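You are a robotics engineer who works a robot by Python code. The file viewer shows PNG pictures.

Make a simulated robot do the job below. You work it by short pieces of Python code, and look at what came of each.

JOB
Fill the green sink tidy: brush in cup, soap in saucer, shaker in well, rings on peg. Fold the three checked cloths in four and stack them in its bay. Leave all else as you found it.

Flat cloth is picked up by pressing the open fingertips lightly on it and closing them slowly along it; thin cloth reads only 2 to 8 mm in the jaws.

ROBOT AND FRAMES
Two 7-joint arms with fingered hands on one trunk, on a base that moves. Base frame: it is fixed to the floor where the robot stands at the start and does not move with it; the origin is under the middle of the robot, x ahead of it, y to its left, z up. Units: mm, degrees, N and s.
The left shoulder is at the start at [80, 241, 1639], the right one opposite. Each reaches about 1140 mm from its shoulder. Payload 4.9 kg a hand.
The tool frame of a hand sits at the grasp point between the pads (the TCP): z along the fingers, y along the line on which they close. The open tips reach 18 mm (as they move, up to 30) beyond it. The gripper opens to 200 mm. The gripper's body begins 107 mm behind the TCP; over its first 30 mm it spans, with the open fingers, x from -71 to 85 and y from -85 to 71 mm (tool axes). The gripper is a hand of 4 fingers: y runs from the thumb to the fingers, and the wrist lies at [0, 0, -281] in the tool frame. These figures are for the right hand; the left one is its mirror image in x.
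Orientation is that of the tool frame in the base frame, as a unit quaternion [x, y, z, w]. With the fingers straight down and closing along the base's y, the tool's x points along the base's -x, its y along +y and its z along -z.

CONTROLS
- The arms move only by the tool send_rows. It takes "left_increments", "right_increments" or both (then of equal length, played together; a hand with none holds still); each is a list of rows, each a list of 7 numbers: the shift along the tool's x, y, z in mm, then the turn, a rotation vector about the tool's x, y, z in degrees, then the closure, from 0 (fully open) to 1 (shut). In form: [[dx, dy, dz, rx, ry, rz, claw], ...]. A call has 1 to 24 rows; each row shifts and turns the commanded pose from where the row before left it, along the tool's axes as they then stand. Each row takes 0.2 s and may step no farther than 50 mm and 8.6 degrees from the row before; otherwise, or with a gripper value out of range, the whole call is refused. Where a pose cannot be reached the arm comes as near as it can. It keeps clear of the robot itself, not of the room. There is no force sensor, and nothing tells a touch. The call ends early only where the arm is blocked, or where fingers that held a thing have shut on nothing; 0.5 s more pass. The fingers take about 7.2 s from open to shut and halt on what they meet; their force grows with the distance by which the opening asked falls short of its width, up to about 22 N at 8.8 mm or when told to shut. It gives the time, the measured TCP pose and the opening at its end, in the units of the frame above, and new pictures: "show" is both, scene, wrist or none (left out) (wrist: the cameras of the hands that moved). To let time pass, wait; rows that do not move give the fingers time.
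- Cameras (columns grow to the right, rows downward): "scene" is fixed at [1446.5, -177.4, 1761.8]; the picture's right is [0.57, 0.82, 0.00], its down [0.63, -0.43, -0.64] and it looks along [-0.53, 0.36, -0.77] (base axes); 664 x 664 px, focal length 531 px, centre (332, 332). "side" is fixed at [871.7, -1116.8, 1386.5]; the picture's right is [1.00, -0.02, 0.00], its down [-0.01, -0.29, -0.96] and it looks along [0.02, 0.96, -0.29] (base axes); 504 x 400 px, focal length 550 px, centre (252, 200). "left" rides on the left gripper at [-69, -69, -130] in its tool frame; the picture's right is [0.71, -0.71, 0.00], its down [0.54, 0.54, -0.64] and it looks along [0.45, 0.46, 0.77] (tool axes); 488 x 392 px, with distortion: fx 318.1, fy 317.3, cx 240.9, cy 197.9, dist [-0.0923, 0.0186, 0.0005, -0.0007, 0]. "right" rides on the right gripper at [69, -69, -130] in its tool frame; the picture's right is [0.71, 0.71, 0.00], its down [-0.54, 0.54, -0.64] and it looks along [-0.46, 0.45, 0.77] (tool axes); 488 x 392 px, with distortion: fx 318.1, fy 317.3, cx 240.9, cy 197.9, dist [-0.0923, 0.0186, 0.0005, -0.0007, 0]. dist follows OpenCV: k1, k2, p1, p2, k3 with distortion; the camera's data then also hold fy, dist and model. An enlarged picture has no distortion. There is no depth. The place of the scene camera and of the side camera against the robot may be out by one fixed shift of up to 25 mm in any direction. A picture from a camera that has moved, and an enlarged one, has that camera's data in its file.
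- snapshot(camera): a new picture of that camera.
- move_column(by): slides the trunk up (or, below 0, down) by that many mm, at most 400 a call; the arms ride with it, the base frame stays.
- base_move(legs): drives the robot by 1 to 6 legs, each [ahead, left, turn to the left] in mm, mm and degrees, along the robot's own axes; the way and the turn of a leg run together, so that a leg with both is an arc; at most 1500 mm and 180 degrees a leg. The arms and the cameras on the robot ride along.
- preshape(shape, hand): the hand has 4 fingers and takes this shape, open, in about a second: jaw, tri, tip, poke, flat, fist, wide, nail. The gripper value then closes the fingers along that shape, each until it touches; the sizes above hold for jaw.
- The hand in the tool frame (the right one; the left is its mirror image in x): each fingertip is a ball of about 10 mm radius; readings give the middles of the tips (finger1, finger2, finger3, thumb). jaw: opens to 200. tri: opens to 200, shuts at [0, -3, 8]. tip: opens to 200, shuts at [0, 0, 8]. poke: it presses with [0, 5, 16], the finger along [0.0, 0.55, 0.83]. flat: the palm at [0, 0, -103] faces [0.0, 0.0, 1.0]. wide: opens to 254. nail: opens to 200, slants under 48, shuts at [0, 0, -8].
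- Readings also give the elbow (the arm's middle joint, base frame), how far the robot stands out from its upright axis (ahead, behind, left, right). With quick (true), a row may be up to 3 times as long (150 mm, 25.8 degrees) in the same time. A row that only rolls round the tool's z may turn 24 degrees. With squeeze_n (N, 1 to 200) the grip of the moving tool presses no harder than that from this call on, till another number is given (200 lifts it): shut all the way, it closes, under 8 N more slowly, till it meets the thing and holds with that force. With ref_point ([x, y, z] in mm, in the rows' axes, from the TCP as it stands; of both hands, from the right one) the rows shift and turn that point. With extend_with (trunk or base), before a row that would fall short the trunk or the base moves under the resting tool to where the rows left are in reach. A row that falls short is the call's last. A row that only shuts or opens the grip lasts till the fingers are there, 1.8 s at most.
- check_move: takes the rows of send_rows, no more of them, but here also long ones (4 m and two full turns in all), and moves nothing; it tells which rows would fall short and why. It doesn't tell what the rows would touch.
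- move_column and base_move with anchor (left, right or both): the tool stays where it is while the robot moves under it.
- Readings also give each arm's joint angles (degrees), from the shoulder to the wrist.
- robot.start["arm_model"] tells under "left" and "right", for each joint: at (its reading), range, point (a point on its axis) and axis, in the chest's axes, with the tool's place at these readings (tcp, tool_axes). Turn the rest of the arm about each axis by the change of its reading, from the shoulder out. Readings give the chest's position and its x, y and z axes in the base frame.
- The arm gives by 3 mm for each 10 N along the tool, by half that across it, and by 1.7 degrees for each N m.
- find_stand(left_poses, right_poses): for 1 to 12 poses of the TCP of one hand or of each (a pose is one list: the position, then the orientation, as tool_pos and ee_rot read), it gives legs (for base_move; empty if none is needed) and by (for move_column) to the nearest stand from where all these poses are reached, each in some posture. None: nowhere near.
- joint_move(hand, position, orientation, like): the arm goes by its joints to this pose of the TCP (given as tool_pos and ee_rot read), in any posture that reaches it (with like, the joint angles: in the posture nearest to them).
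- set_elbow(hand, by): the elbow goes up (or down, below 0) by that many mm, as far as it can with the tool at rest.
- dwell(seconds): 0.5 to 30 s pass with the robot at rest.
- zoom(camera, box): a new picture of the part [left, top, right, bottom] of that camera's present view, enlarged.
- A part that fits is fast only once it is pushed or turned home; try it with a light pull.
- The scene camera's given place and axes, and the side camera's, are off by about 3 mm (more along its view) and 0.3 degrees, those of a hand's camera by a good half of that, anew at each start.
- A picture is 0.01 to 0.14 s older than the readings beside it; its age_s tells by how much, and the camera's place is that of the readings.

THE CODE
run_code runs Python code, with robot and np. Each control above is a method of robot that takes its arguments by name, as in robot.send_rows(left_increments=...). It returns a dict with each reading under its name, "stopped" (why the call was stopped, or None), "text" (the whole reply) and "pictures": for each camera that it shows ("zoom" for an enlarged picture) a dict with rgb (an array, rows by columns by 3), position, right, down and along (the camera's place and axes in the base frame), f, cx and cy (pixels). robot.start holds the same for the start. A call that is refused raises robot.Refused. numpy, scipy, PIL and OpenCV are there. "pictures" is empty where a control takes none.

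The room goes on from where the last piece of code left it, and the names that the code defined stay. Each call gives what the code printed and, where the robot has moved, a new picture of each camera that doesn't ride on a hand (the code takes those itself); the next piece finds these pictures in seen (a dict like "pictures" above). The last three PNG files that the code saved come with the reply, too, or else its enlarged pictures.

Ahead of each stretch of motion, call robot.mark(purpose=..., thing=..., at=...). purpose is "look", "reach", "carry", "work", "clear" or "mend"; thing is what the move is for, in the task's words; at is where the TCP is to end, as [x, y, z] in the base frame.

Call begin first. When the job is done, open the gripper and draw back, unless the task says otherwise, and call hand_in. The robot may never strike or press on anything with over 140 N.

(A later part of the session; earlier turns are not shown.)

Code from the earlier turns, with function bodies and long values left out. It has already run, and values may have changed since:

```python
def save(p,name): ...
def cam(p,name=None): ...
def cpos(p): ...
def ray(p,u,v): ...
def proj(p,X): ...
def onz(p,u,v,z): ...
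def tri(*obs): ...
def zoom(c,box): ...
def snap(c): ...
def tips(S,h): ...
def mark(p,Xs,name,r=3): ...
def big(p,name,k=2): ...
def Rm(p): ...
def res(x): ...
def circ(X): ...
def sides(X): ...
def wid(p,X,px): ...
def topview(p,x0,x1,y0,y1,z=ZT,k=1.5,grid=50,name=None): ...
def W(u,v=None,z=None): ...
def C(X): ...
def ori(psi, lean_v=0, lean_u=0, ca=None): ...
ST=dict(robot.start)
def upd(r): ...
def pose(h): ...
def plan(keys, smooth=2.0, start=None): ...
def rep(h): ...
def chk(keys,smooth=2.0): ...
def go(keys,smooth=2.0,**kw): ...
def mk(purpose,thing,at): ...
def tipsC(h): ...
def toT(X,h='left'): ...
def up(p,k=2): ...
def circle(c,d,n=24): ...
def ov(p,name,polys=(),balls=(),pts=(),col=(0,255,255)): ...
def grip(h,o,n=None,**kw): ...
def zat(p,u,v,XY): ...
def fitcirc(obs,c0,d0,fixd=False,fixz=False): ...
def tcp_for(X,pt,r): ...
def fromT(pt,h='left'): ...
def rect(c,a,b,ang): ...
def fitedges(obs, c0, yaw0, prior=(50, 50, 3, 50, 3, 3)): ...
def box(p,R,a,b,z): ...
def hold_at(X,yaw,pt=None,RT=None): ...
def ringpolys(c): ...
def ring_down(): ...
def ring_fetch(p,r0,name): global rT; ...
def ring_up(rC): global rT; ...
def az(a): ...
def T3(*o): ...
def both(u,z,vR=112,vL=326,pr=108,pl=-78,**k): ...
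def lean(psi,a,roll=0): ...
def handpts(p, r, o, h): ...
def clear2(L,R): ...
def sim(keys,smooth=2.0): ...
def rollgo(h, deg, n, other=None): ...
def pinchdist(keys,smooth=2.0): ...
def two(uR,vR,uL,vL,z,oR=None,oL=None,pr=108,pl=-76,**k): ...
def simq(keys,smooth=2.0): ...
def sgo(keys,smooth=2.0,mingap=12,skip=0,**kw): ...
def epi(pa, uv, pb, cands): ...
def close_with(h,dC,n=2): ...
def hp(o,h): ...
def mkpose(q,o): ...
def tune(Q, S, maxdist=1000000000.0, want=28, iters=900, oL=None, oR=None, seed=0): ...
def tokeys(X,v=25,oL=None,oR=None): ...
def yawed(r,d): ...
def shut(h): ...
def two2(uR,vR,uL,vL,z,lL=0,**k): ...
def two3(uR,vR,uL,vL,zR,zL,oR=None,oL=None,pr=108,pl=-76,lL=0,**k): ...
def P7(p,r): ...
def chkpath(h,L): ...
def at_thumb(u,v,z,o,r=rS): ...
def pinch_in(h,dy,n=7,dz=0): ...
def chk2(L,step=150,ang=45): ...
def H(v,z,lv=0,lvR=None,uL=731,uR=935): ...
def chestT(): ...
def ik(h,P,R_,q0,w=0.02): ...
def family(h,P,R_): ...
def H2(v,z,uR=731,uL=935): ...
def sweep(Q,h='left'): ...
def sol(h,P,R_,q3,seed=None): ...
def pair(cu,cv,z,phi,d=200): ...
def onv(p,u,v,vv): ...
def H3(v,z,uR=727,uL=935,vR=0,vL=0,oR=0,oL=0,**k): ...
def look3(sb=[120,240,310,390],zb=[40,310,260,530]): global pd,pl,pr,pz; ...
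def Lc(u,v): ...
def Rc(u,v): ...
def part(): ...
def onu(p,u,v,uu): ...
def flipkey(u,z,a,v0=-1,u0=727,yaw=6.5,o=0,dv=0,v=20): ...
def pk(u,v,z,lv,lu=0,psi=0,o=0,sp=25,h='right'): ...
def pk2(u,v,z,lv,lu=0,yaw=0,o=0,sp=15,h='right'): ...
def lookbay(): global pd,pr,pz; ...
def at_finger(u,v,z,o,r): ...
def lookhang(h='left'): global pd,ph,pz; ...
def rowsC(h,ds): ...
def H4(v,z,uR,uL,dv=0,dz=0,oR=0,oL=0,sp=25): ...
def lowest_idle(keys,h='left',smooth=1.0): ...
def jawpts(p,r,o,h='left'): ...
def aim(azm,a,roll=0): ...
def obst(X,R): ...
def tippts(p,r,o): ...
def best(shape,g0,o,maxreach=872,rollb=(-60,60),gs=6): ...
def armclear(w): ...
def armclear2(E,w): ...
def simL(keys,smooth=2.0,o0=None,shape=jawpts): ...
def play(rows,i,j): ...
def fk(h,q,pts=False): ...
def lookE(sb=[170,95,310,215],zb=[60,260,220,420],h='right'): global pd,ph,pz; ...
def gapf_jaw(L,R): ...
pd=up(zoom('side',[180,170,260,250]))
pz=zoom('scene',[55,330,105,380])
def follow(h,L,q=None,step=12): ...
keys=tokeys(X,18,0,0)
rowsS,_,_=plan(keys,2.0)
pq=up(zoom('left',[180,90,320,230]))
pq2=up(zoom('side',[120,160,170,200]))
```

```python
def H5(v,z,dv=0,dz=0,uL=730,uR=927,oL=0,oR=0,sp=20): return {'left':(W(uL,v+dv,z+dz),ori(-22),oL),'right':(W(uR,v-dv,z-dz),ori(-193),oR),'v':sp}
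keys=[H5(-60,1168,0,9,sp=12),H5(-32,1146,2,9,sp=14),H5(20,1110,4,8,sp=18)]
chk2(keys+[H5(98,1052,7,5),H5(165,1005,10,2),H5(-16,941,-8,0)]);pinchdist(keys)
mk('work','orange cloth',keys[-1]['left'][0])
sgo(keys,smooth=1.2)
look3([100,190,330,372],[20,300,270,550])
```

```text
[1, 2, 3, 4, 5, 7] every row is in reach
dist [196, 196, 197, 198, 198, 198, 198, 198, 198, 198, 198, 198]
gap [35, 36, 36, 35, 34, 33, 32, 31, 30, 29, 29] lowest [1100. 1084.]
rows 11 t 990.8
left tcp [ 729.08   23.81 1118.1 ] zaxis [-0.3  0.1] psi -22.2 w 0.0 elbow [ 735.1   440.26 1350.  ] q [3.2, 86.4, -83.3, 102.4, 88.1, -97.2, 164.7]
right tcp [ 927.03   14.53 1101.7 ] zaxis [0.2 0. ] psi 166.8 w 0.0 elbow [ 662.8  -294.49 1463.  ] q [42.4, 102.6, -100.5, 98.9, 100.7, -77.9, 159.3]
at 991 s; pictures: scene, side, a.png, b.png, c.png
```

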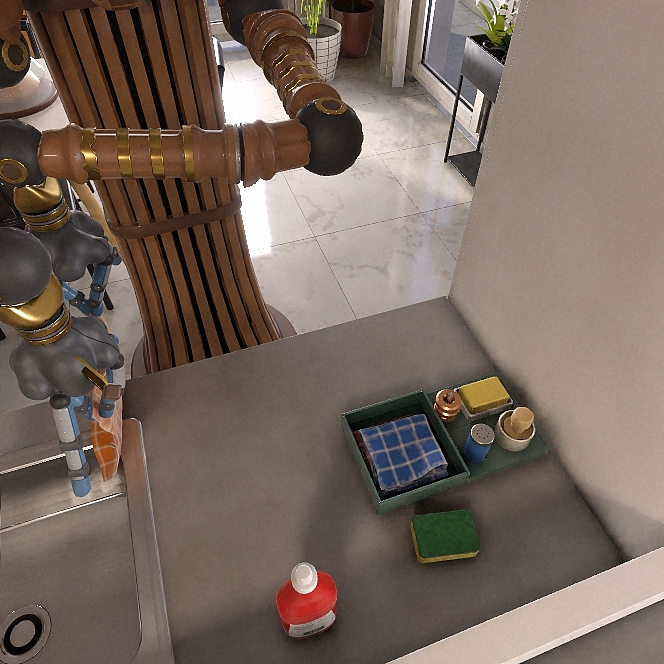

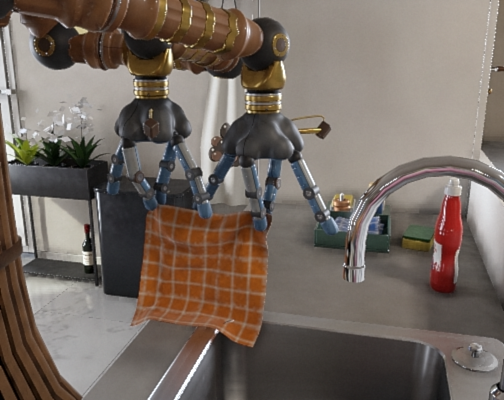

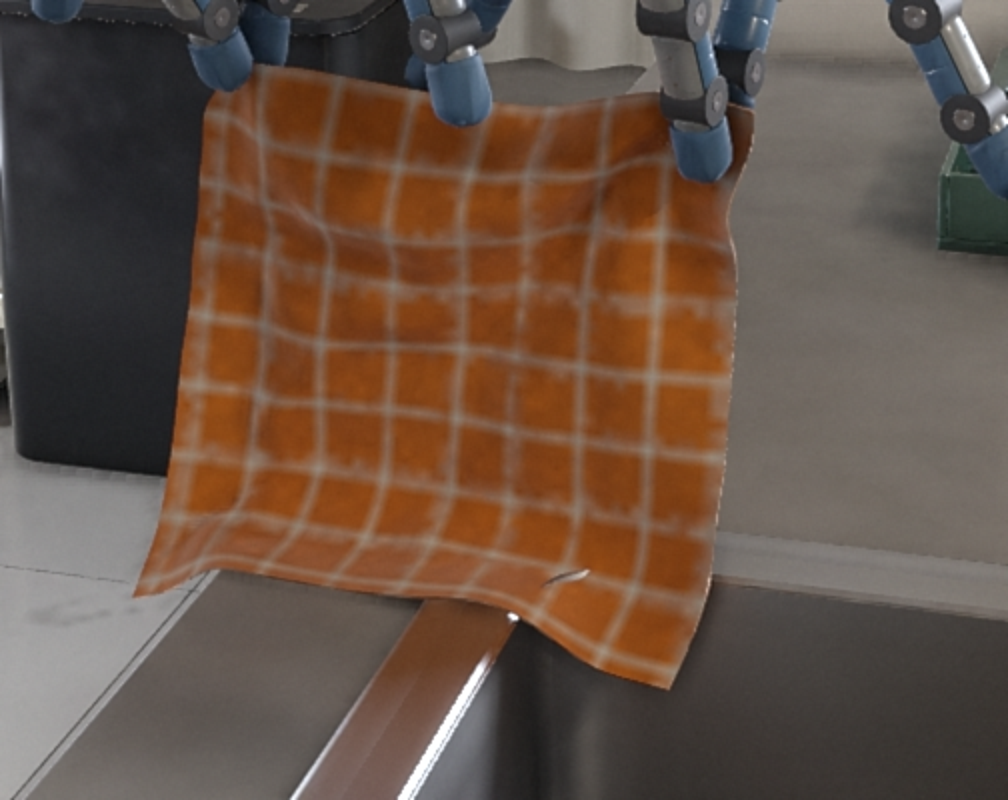

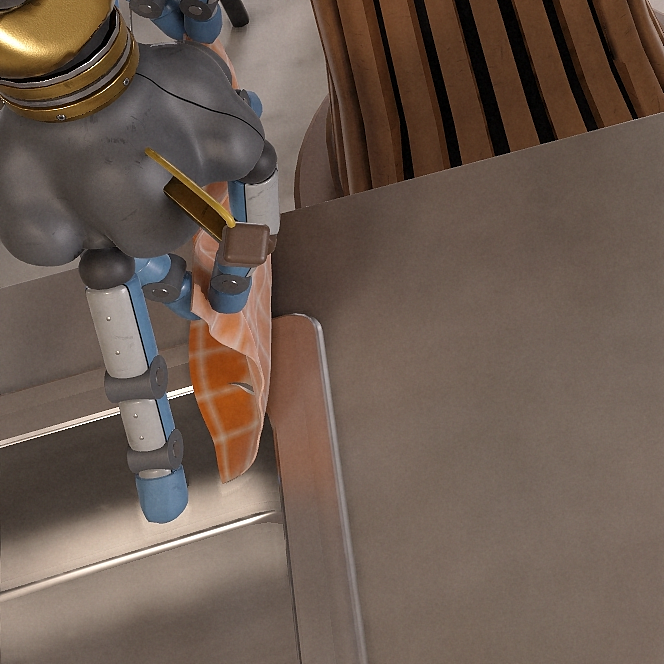

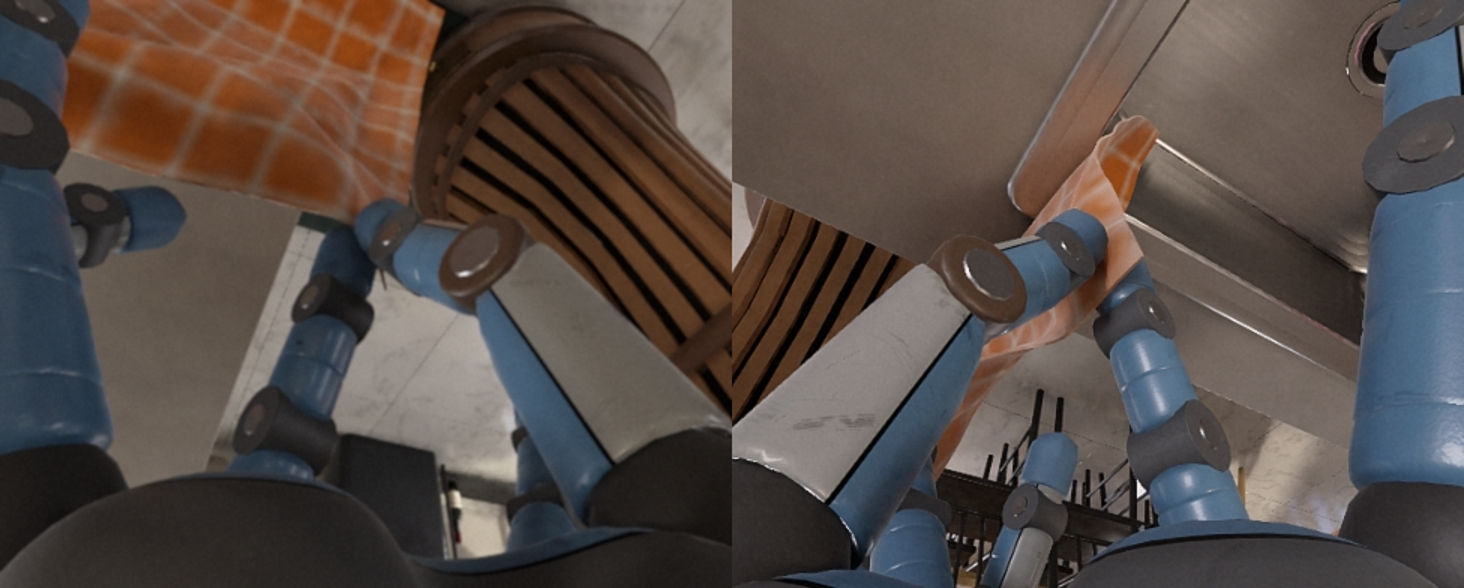

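```python
keys=[H5(98,1052,7,5,736,933,sp=16),H5(160,1008,9,2,738,935,sp=16)]
mk('work','orange cloth',keys[-1]['left'][0])
sgo(keys,smooth=1.2)
look3([100,230,330,400],[30,300,280,550])
```

```text
gap [28, 27, 27, 26, 25, 24, 24, 23, 22, 21, 20, 19, 19] lowest [992. 988.]
rows 13 t 993.9
left tcp [ 738.14  168.9  1009.7 ] zaxis [ 0.1 -0. ] psi -21.8 w 0.0 elbow [ 702.33  585.74 1287.  ] q [22.7, 78.9, -93.4, 115.6, 78.3, -91.5, 159.3]
right tcp [ 934.25  150.63 1005.6 ] zaxis [-0.1 -0. ] psi 166.8 w 0.0 elbow [ 726.51 -188.38 1401.  ] q [26.3, 94.7, -106.3, 90.6, 94.6, -73.8, 168.2]
at 994 s; pictures: scene, side, a.png, b.png, c.png
```

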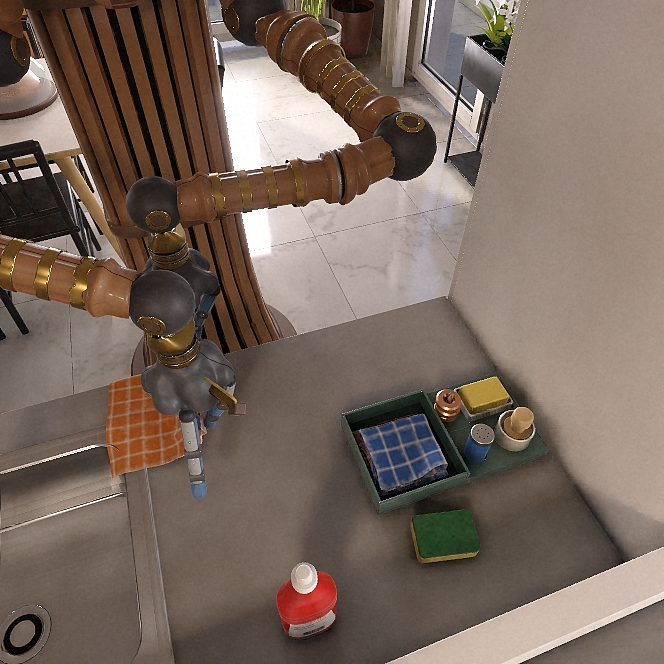

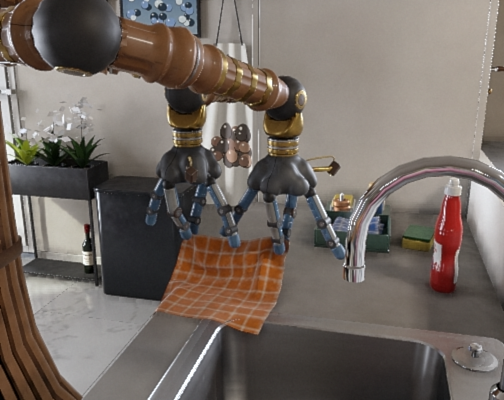

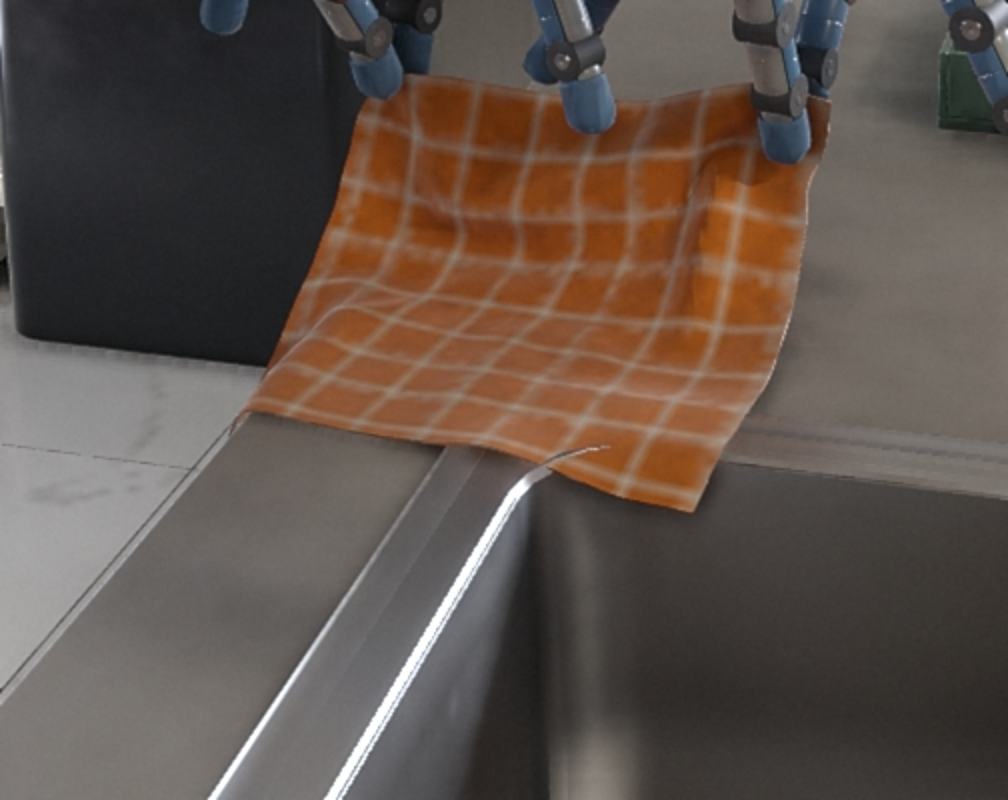

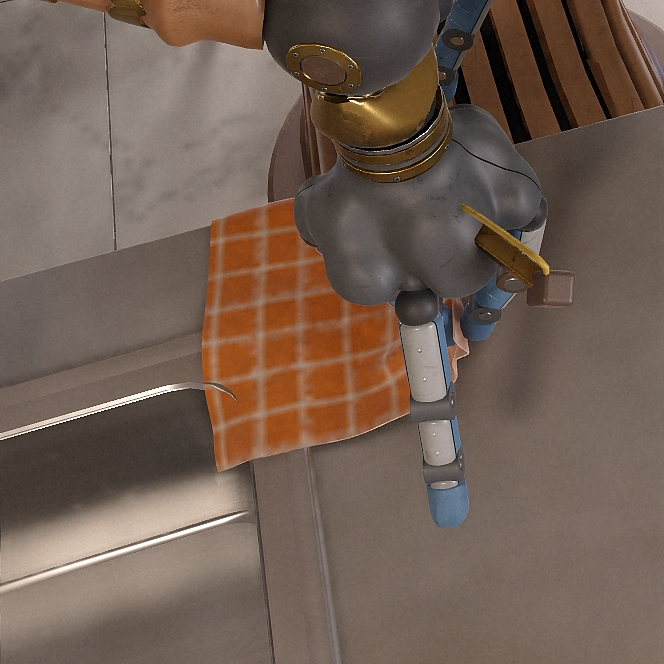

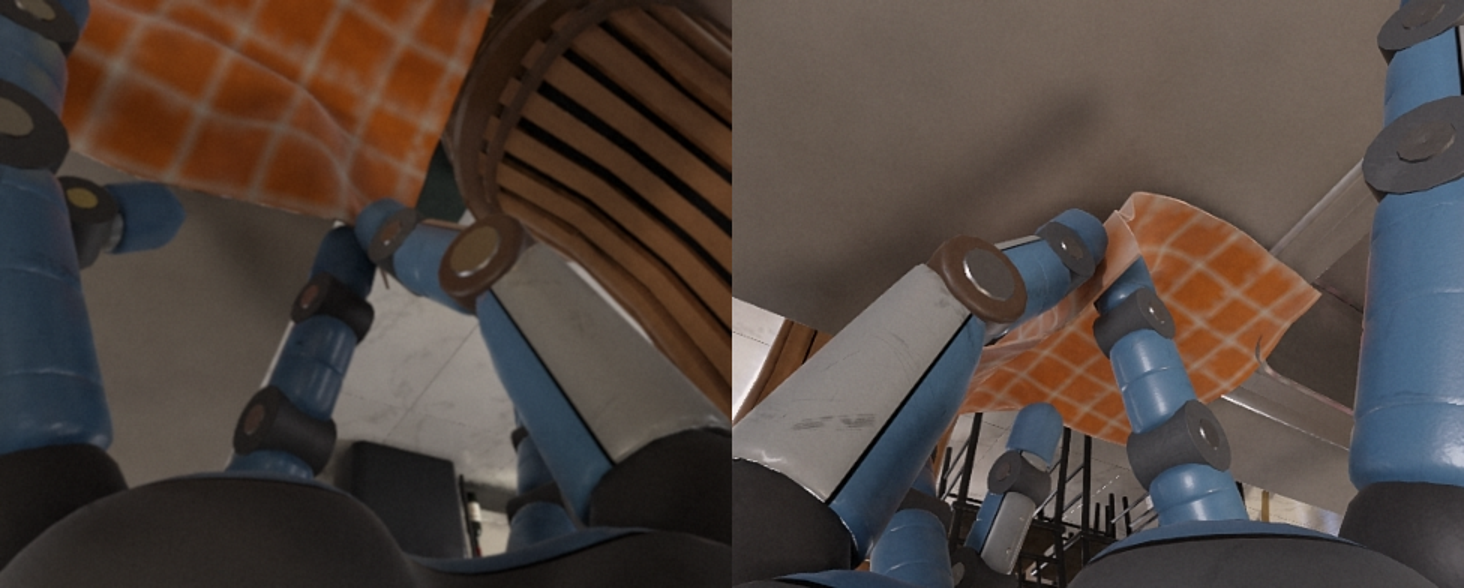

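```python
F=T3((pd,695,512),(pz,219,472));N=T3((pd,228,435),(pz,212,221))
print(C(onz(pd,247,412,913)),C(onz(pd,445,446,914)),C(onz(pd,540,466,915)))
print(C(onz(pz,255,461,915)),C(onz(pz,305,447,914)),C(onz(pz,350,438,913)))
print(C(onz(pz,212,221,905)),C(onz(pz,265,205,905)),C(onz(pz,293,198,908)))
for uv in[(260,385),(285,340),(305,290)]: print(onv(pd,*uv,40),onv(pd,*uv,90))
pq=zoom('side',[140,280,200,330]);save(up(pq),'a.png')
```

```text
[930.89 -26.38 900.13] [0.7, 0.7]
[727.15 -15.21 900.98] [1.6, 1.6]
[738.42 -17.21 913.  ] [827.75 -25.5  914.  ] [869.95 -33.04 915.  ]
[938.45   0.04 915.  ] [938.6   31.46 914.  ] [941.27  59.82 913.  ]
[728.32 -14.46 905.  ] [726.44  23.96 905.  ] [729.22  44.93 908.  ]
[718.91  40.   894.09] [696.26  90.   866.02]
[731.7   40.   917.51] [709.78  90.   890.75]
[742.04  40.   942.61] [720.7   90.   917.26]
at 994 s; pictures: a.png
```

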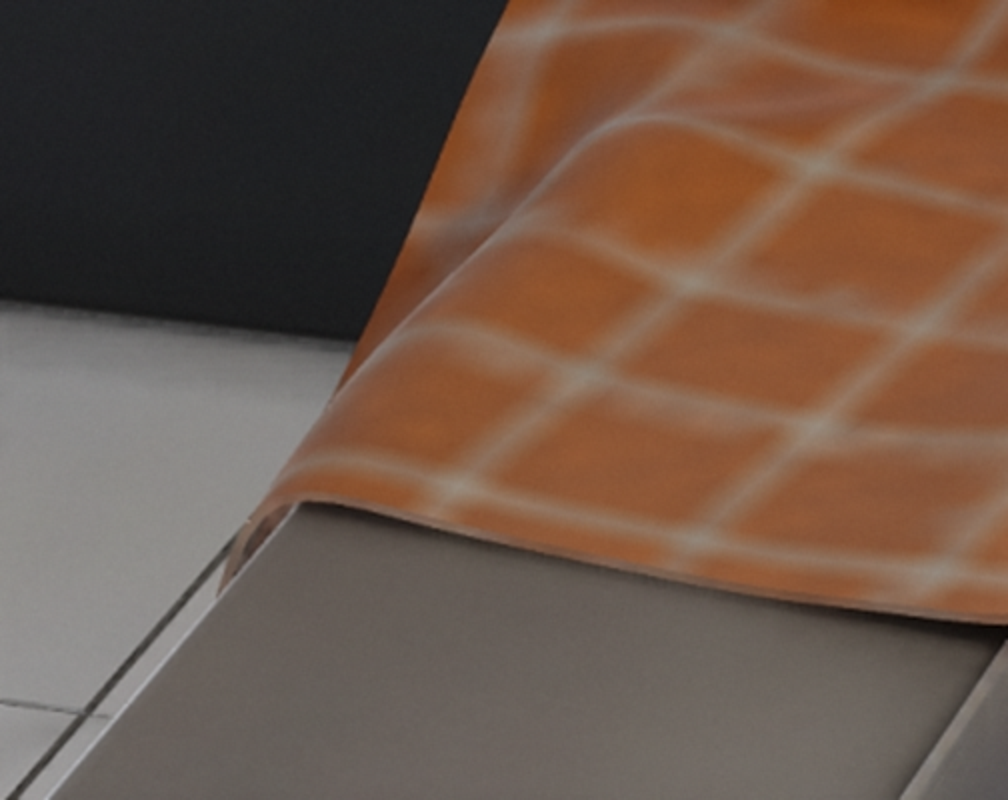

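```python
keys=[H5(134,1008,8,1,734,933,sp=16),H5(86,998,5,0,728,929,sp=18),H5(44,972,2,0,722,925,sp=16),H5(15,958,0,0,718,922,sp=12),H5(-4,946,-2,0,717,921,sp=10)]
chk2(keys)
mk('work','orange cloth',keys[-1]['left'][0])
sgo(keys,smooth=1.5)
look3([120,260,310,400],[40,310,260,530])
```

```text
[1, 2, 3, 4, 5] every row is in reach
gap [19, 20, 22, 24, 26, 28, 30, 32, 34, 35, 37, 38, 40, 41, 41] lowest [928. 928.]
rows 15 t 997.2
left tcp [716.75  -6.31 946.1 ] zaxis [0. 0.] psi -21.8 w 0.0 elbow [ 718.84  412.09 1254.  ] q [-0.3, 74.7, -94.0, 97.1, 74.1, -87.9, 164.4]
right tcp [922.16  -2.1  946.2 ] zaxis [-0.1 -0. ] psi 167.3 w 0.0 elbow [ 672.53 -296.02 1379.  ] q [41.5, 92.4, -111.1, 96.5, 89.9, -68.9, 159.2]
at 997 s; pictures: scene, side, a.png, b.png, c.png
```

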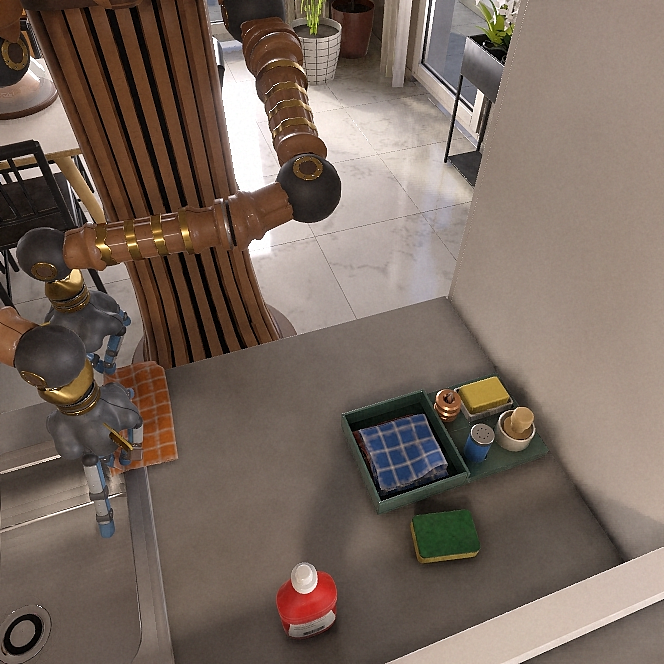

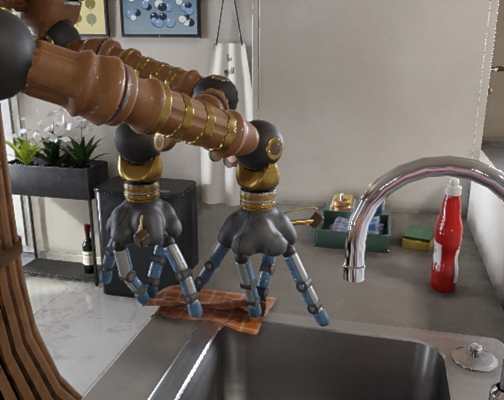

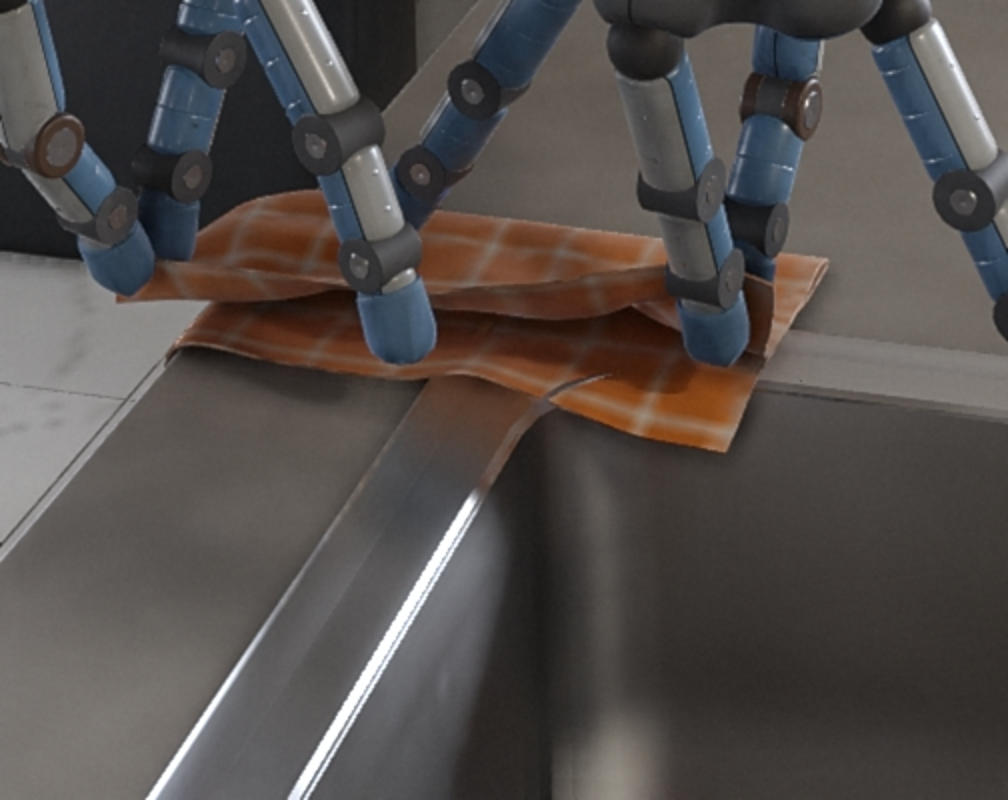

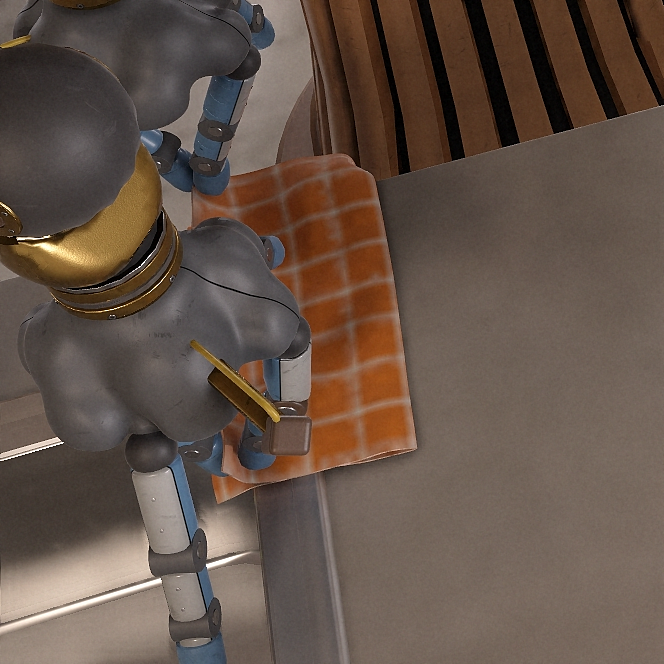

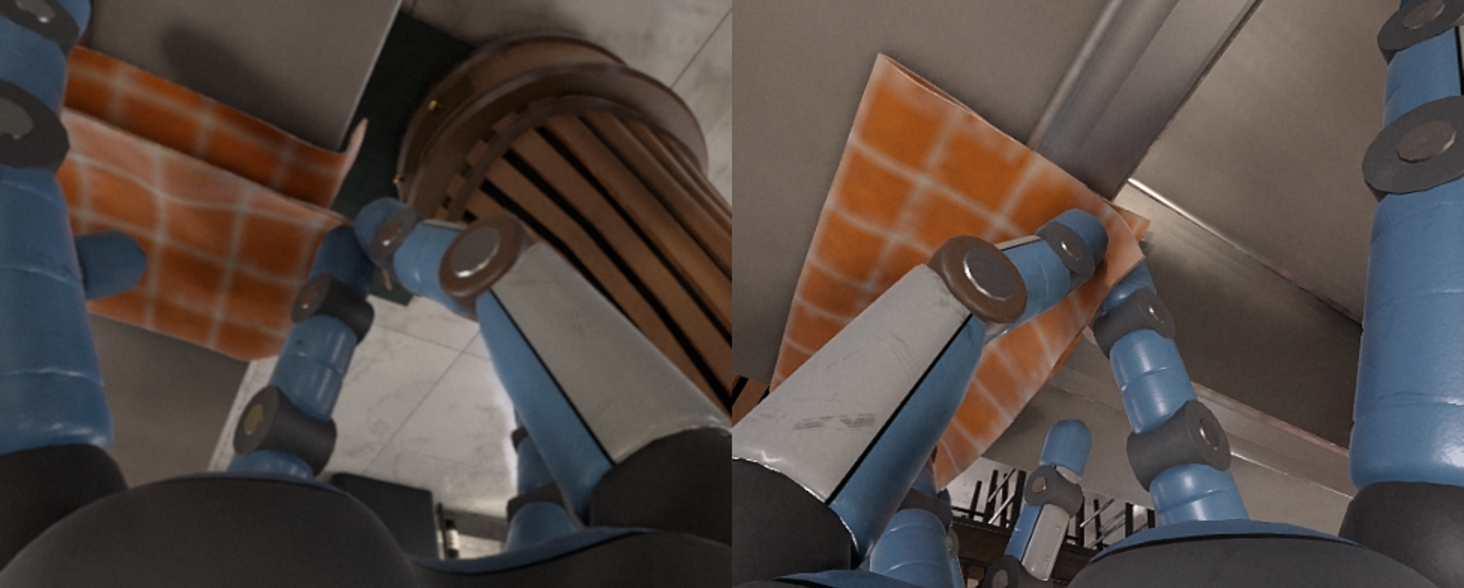

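```python
T3((pd,727,452),(pz,217,504));T3((pd,828,260),(pz,417,449));T3((pd,828,260),Rc(880,54))
print('fold near',C(onz(pz,375,178,915)),C(onz(*Lc(250,360),915)),'mid',C(onz(pz,400,310,916)))
print('hem',C(onz(pd,180,346,913)),C(onz(pd,430,377,914)))
T3((pd,117,301),(pz,193,195));T3((pd,775,282),Rc(1143,257))
print(onu(*Lc(365,120),728),onu(*Lc(365,120),722))
```

```text
[928.7  -27.27 899.92] [0.4, 0.4]
[938.87  88.54 913.27] [0.2, 0.2]
[938.82  89.34 912.85] [0.3, 0.3]
fold near [736.72  92.47 915.  ] [736.74  88.15 915.  ] mid [843.75  93.32 916.  ]
hem [738.66 -28.48 913.  ] [828.14 -29.13 914.  ]
[713.85 -20.15 920.91] [2.1, 2.1]
[940.42  -9.36 953.38] [0.1, 0.1]
[728.   -35.85 889.19] [722.   -22.57 847.59]
at 997 s; pictures: none, as the robot has not moved
```

```python
keys=[H5(-6,943,-4,0,716,921,sp=4),dict(H5(-20,941,-4,0,711,919,oL=30,oR=30),n=7),H5(-35,985,-3,0,704,922,oL=34,oR=34,sp=14)]
mk('clear','orange cloth',keys[-1]['left'][0])
sgo(keys,smooth=1.0)
look3([120,260,310,400],[40,310,260,530])
```

```text
gap [43, 45, 23, 23, 23, 24, 24, 24, 25, 27, 30, 33, 34] lowest [923. 923.]
rows 13 t 1000.5
left tcp [704.09 -37.86 985.1 ] zaxis [0. 0.] psi -22.3 w 33.5 elbow [ 719.84  381.3  1272.  ] q [-4.3, 76.8, -90.7, 95.8, 76.6, -90.5, 165.9]
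right tcp [922.46 -31.42 985.4 ] zaxis [-0.1  0.1] psi 166.8 w 33.9 elbow [ 656.39 -316.91 1405.  ] q [45.0, 95.6, -109.0, 98.2, 93.0, -70.5, 156.9]
at 1000 s; pictures: scene, side, a.png, b.png, c.png
```

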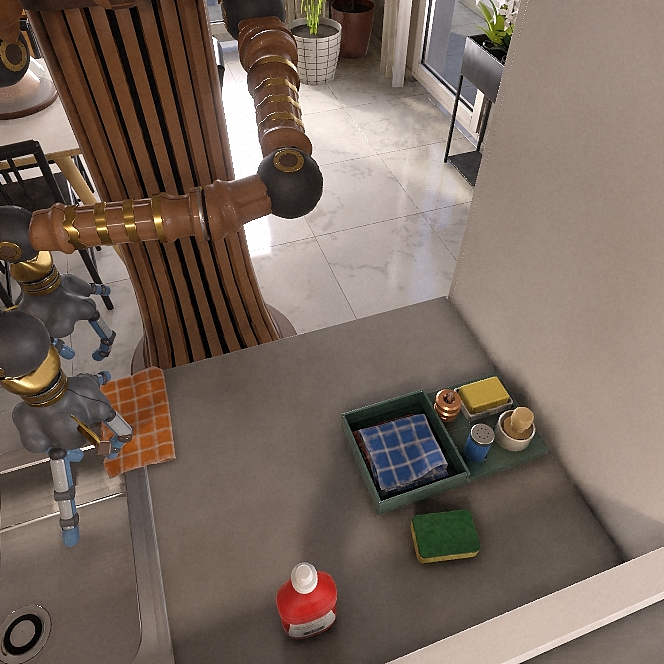

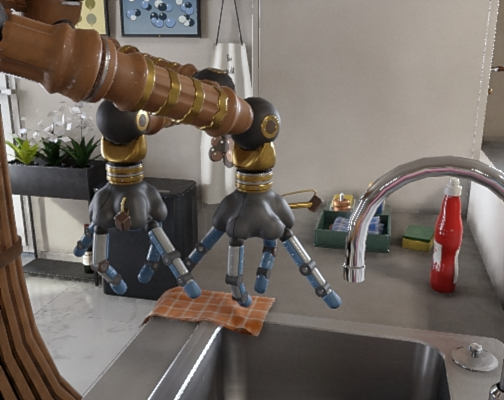

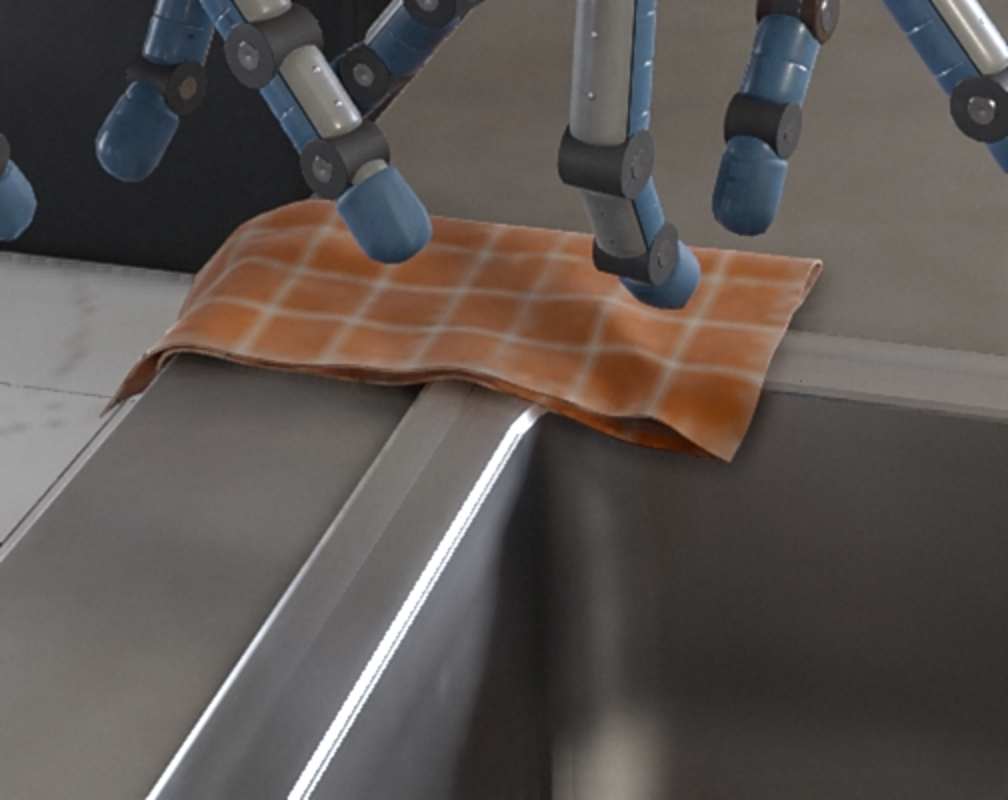

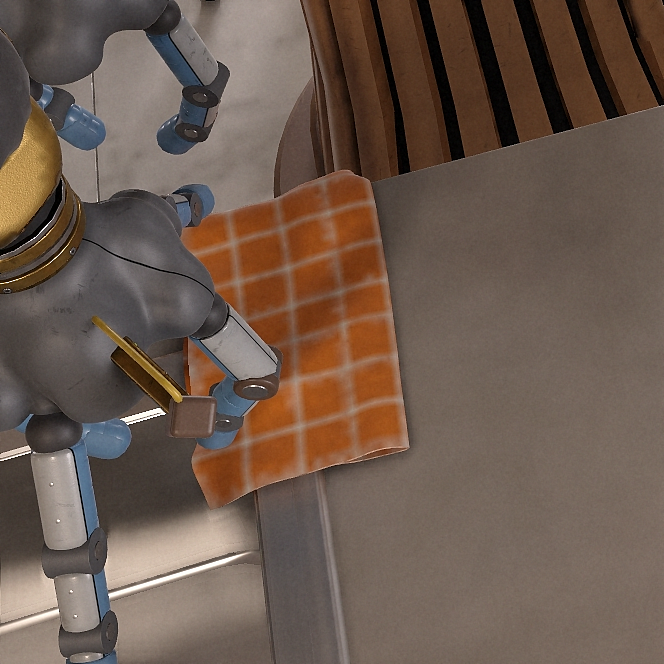

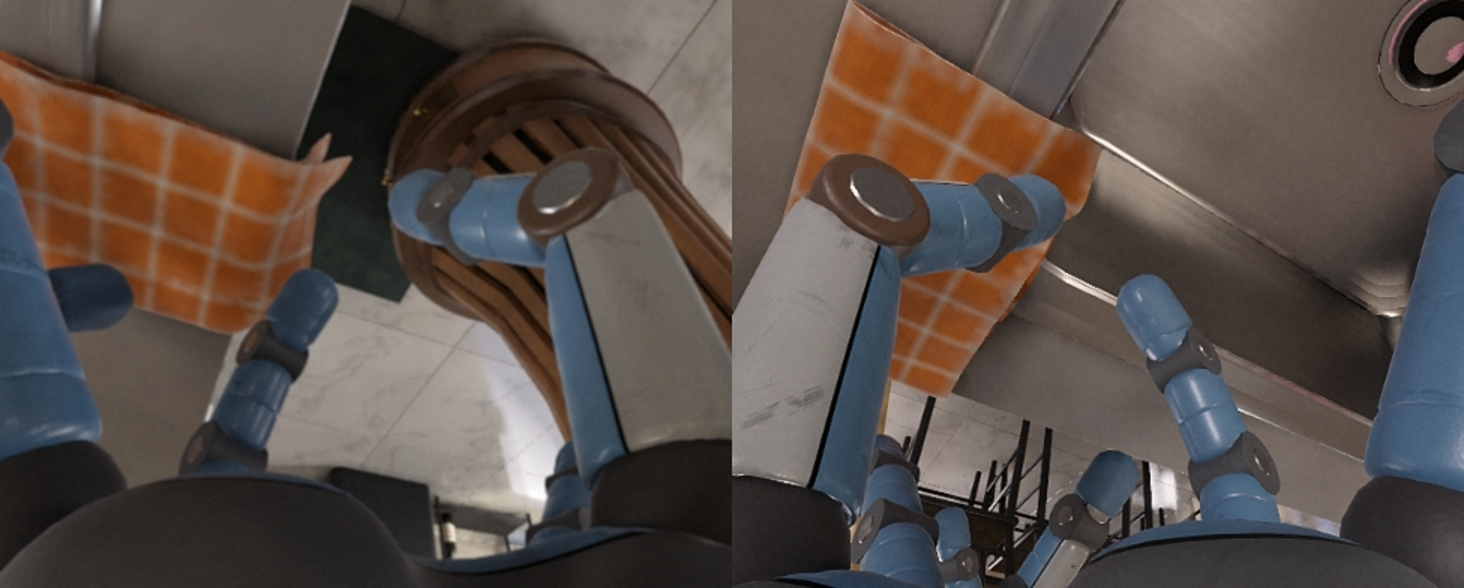

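```python
rF=yawed(ori(-90,0,58),-1)
keys=[{'left':(W(672,-30,990),ori(-34,0,4),44),'right':(W(950,-40,1030),ori(-188),40)},
 {'left':(W(660,-5,985),ori(-66,0,24),58),'right':(W(935,-130,1075),ori(-140),48)},
 {'left':(W(668,10,965),ori(-88,0,48),70),'right':(W(880,-235,1075),ori(-80,8),56)},
 {'left':at_thumb(678,13,872,84,rF),'right':(W(840,-290,1050),ori(-30,26),62)},
 {'right':(W(820,-300,1040),ori(3,40),62)}]
chk2(keys+[{'left':at_thumb(735,13,852,112,rF)}])
o=simq(keys);print(np.round(o[:,0]).astype(int).tolist(),o[:,1:].min(0))
T3((pd,100,416),Lc(352,157));print(onu(*Lc(330,133),726),onu(*Lc(330,133),730))
```

```text
[1, 3, 5, 7, 8, 9] every row is in reach
[40, 54, 52, 41, 36, 46, 69, 101, 133, 162, 166, 162, 163, 168, 178, 183, 171, 163, 162, 165, 160, 161, 168, 173, 176, 181, 187, 193, 195] [853.38 973.77]
[708.36 -32.98 884.31] [1.3, 1.3]
[726.   -58.67 930.81] [730.   -76.34 977.71]
at 1000 s; pictures: scene, side
```

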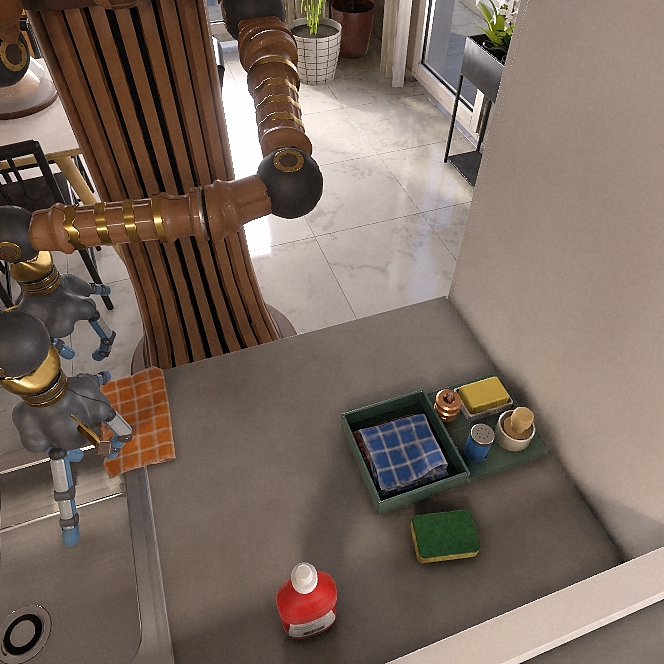

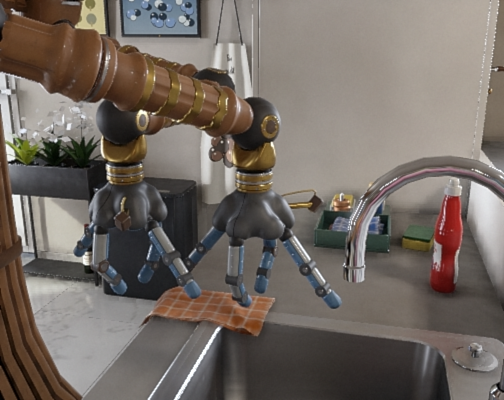

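```python
mk('reach','orange cloth',keys[-2]['left'][0])
sgo(keys)
pz=zoom('scene',[70,320,230,480]);pl=up(snap('left'));save(pz,'b.png');pr=zoom('right',[320,20,440,160]);save(pr,'a.png');print(tipsC('left'))
ov(pl,'c.png',polys=[np.array([W(736,v,911) for v in np.linspace(-150,300,30)]),np.array([W(736,v,879) for v in np.linspace(-150,300,30)])])
```

```text
gap [40, 54, 52, 41, 36, 46, 69, 101, 133, 162, 166, 162, 163, 168, 178, 183, 171, 163, 162, 165, 160, 161, 168, 173, 176, 181, 187, 193, 195] lowest [853. 974.]
rows 29 t 1007.3
left tcp [698.71  13.5  919.9 ] zaxis [58.  -0.8] psi -90.9 w 81.9 elbow [ 691.91  253.72 1324.  ] q [-22.7, 86.9, -131.1, 112.9, 34.5, -103.0, 148.7]
right tcp [ 820.11 -300.48 1040.4 ] zaxis [ 0.1 39.8] psi 3.8 w 61.2 elbow [ 402.89 -460.41 1251.  ] q [84.0, 73.5, -85.9, 86.8, 112.7, -89.8, -88.3]
[[ 684.94 -131.6   927.59]
 [ 733.08   13.07  958.68]
 [ 690.18  160.75  926.64]
 [ 678.55   13.71  872.72]]
at 1007 s; pictures: scene, side, b.png, a.png, c.png
```

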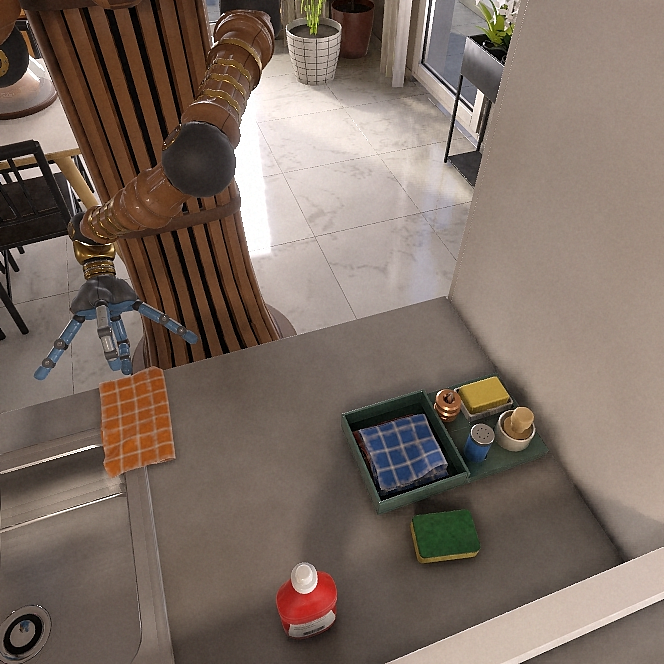

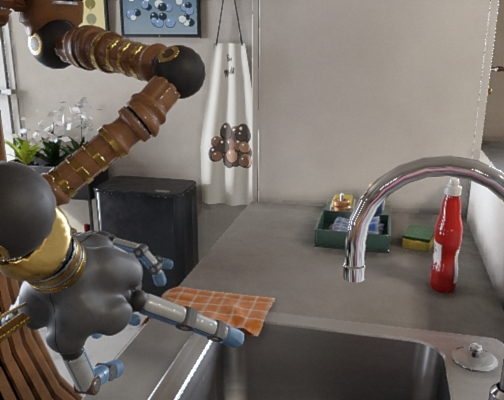

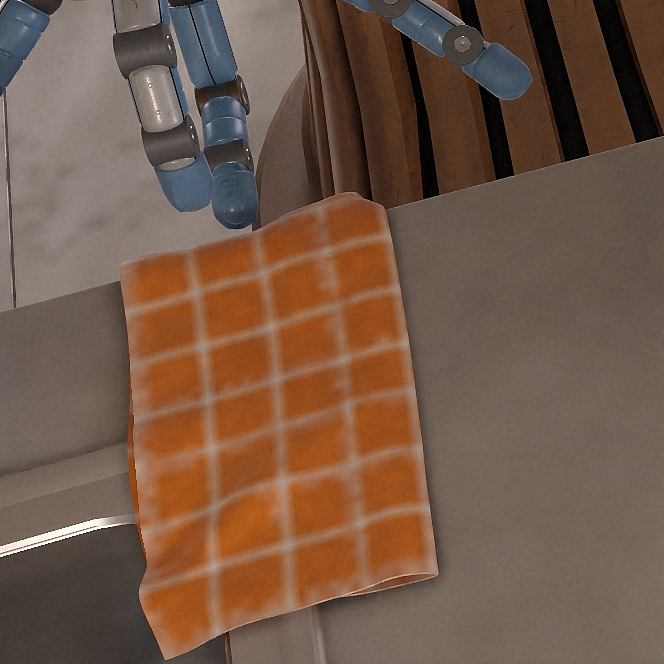

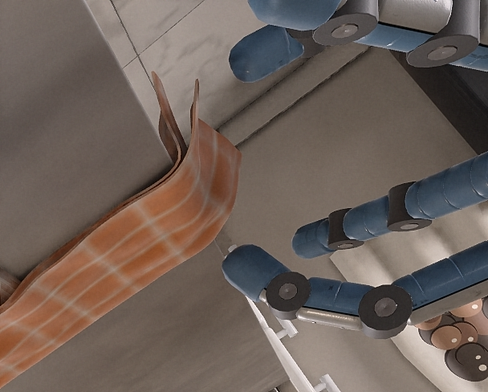

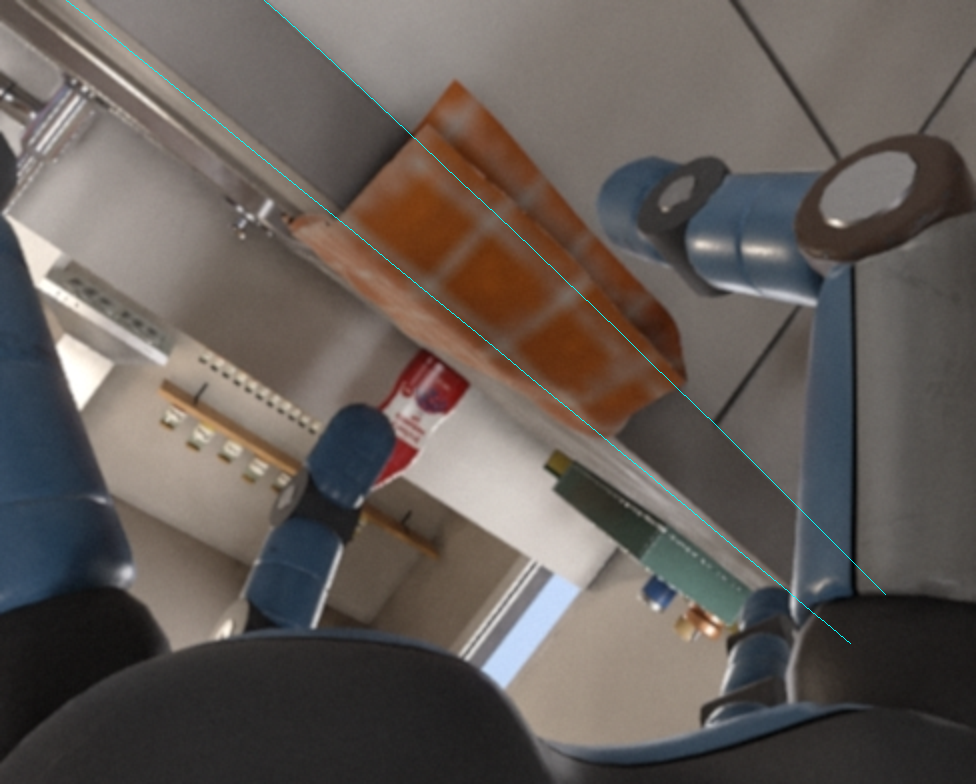

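```python
rep('left');rep('right')
T3((pl,456,80),(pr,153,72));T3((pl,428,123),(pr,197,80))
for p in [(500,135),(545,180),(580,220),(620,265),(665,308)]:
    print(p,onu(pl,*p,720),onu(pl,*p,728))
print()
for p in [(480,172),(530,220),(580,270),(630,322)]:
    print(p,onu(pl,*p,708),onu(pl,*p,716))
T3((pl,685,380),(pr,240,155))
print(C(onz(pz,437,574,913)),C(onz(pz,168,660,900)),C(onz(pz,386,209,915)),C(onz(pz,122,280,915)))
```

```text
left tcp [698.71  13.5  919.9 ] zaxis [58.  -0.8] psi -90.9 w 81.9 elbow [ 691.91  253.72 1324.  ] q [-22.7, 86.9, -131.1, 112.9, 34.5, -103.0, 148.7]
right tcp [ 820.11 -300.48 1040.4 ] zaxis [ 0.1 39.8] psi 3.8 w 61.2 elbow [ 402.89 -460.41 1251.  ] q [84.0, 73.5, -85.9, 86.8, 112.7, -89.8, -88.3]
[719.62 -31.49 864.97] [0.4, 0.4]
[706.94 -31.75 882.86] [0.8, 0.8]
(500, 135) [720.   -13.4  866.56] [728.   -11.52 863.55]
(545, 180) [720.     4.74 866.41] [728.     7.47 863.39]
(580, 220) [720.    20.9  867.27] [728.    24.41 864.29]
(620, 265) [720.    40.79 868.08] [728.    45.24 865.14]
(665, 308) [720.    63.78 867.17] [728.    69.31 864.19]

(480, 172) [708.   -14.41 881.66] [716.   -12.44 879.19]
(530, 220) [708.     4.12 881.59] [716.     7.03 879.11]
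(580, 270) [708.    24.86 881.82] [716.    28.83 879.35]
(630, 322) [708.    48.39 882.39] [716.    53.56 879.96]
[700.32  71.68 885.5 ] [0.1, 0.1]
[936.45  83.89 913.  ] [931.37 -29.88 900.  ] [739.33  89.69 915.  ] [740.06 -31.71 915.  ]
at 1007 s; pictures: none, as the robot has not moved
```

```python
keys=[{'left':at_thumb(698,13,853,116,rF),'v':12},{'left':at_thumb(729,13,853,128,rF),'v':12},{'left':at_thumb(728,13,863,114,rF),'v':8},{'left':at_thumb(719,13,872,98,rF),'v':8},{'left':at_thumb(711,13,884,80,rF),'v':8},{'left':at_thumb(706,13,896,64,rF),'v':8}]
print(lowest_idle(keys));chk2(keys)
assert lowest_idle(keys).min()>1
mk('reach','orange cloth',keys[-1]['left'][0])
go(keys,smooth=1.0)
pl=up(snap('left'));save(pl,'c.png');pr=zoom('right',[320,20,440,160]);save(pr,'b.png');print(tipsC('left'))
```

```text
[ 2.2  1.7  5.8 39.9]
[1, 2, 3, 4, 5, 6] every row is in reach
rows 22 t 1012.1
left tcp [720.65  12.75 934.8 ] zaxis [57.9 -0.8] psi -90.6 w 64.0 elbow [ 701.03  273.77 1331.  ] q [-19.8, 87.8, -129.2, 113.0, 33.4, -102.1, 145.2]
[[ 706.98 -132.34  942.82]
 [ 748.94   12.4   965.22]
 [ 712.04  160.02  941.24]
 [ 704.34   13.    895.22]]
at 1012 s; pictures: scene, side, c.png, b.png
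```

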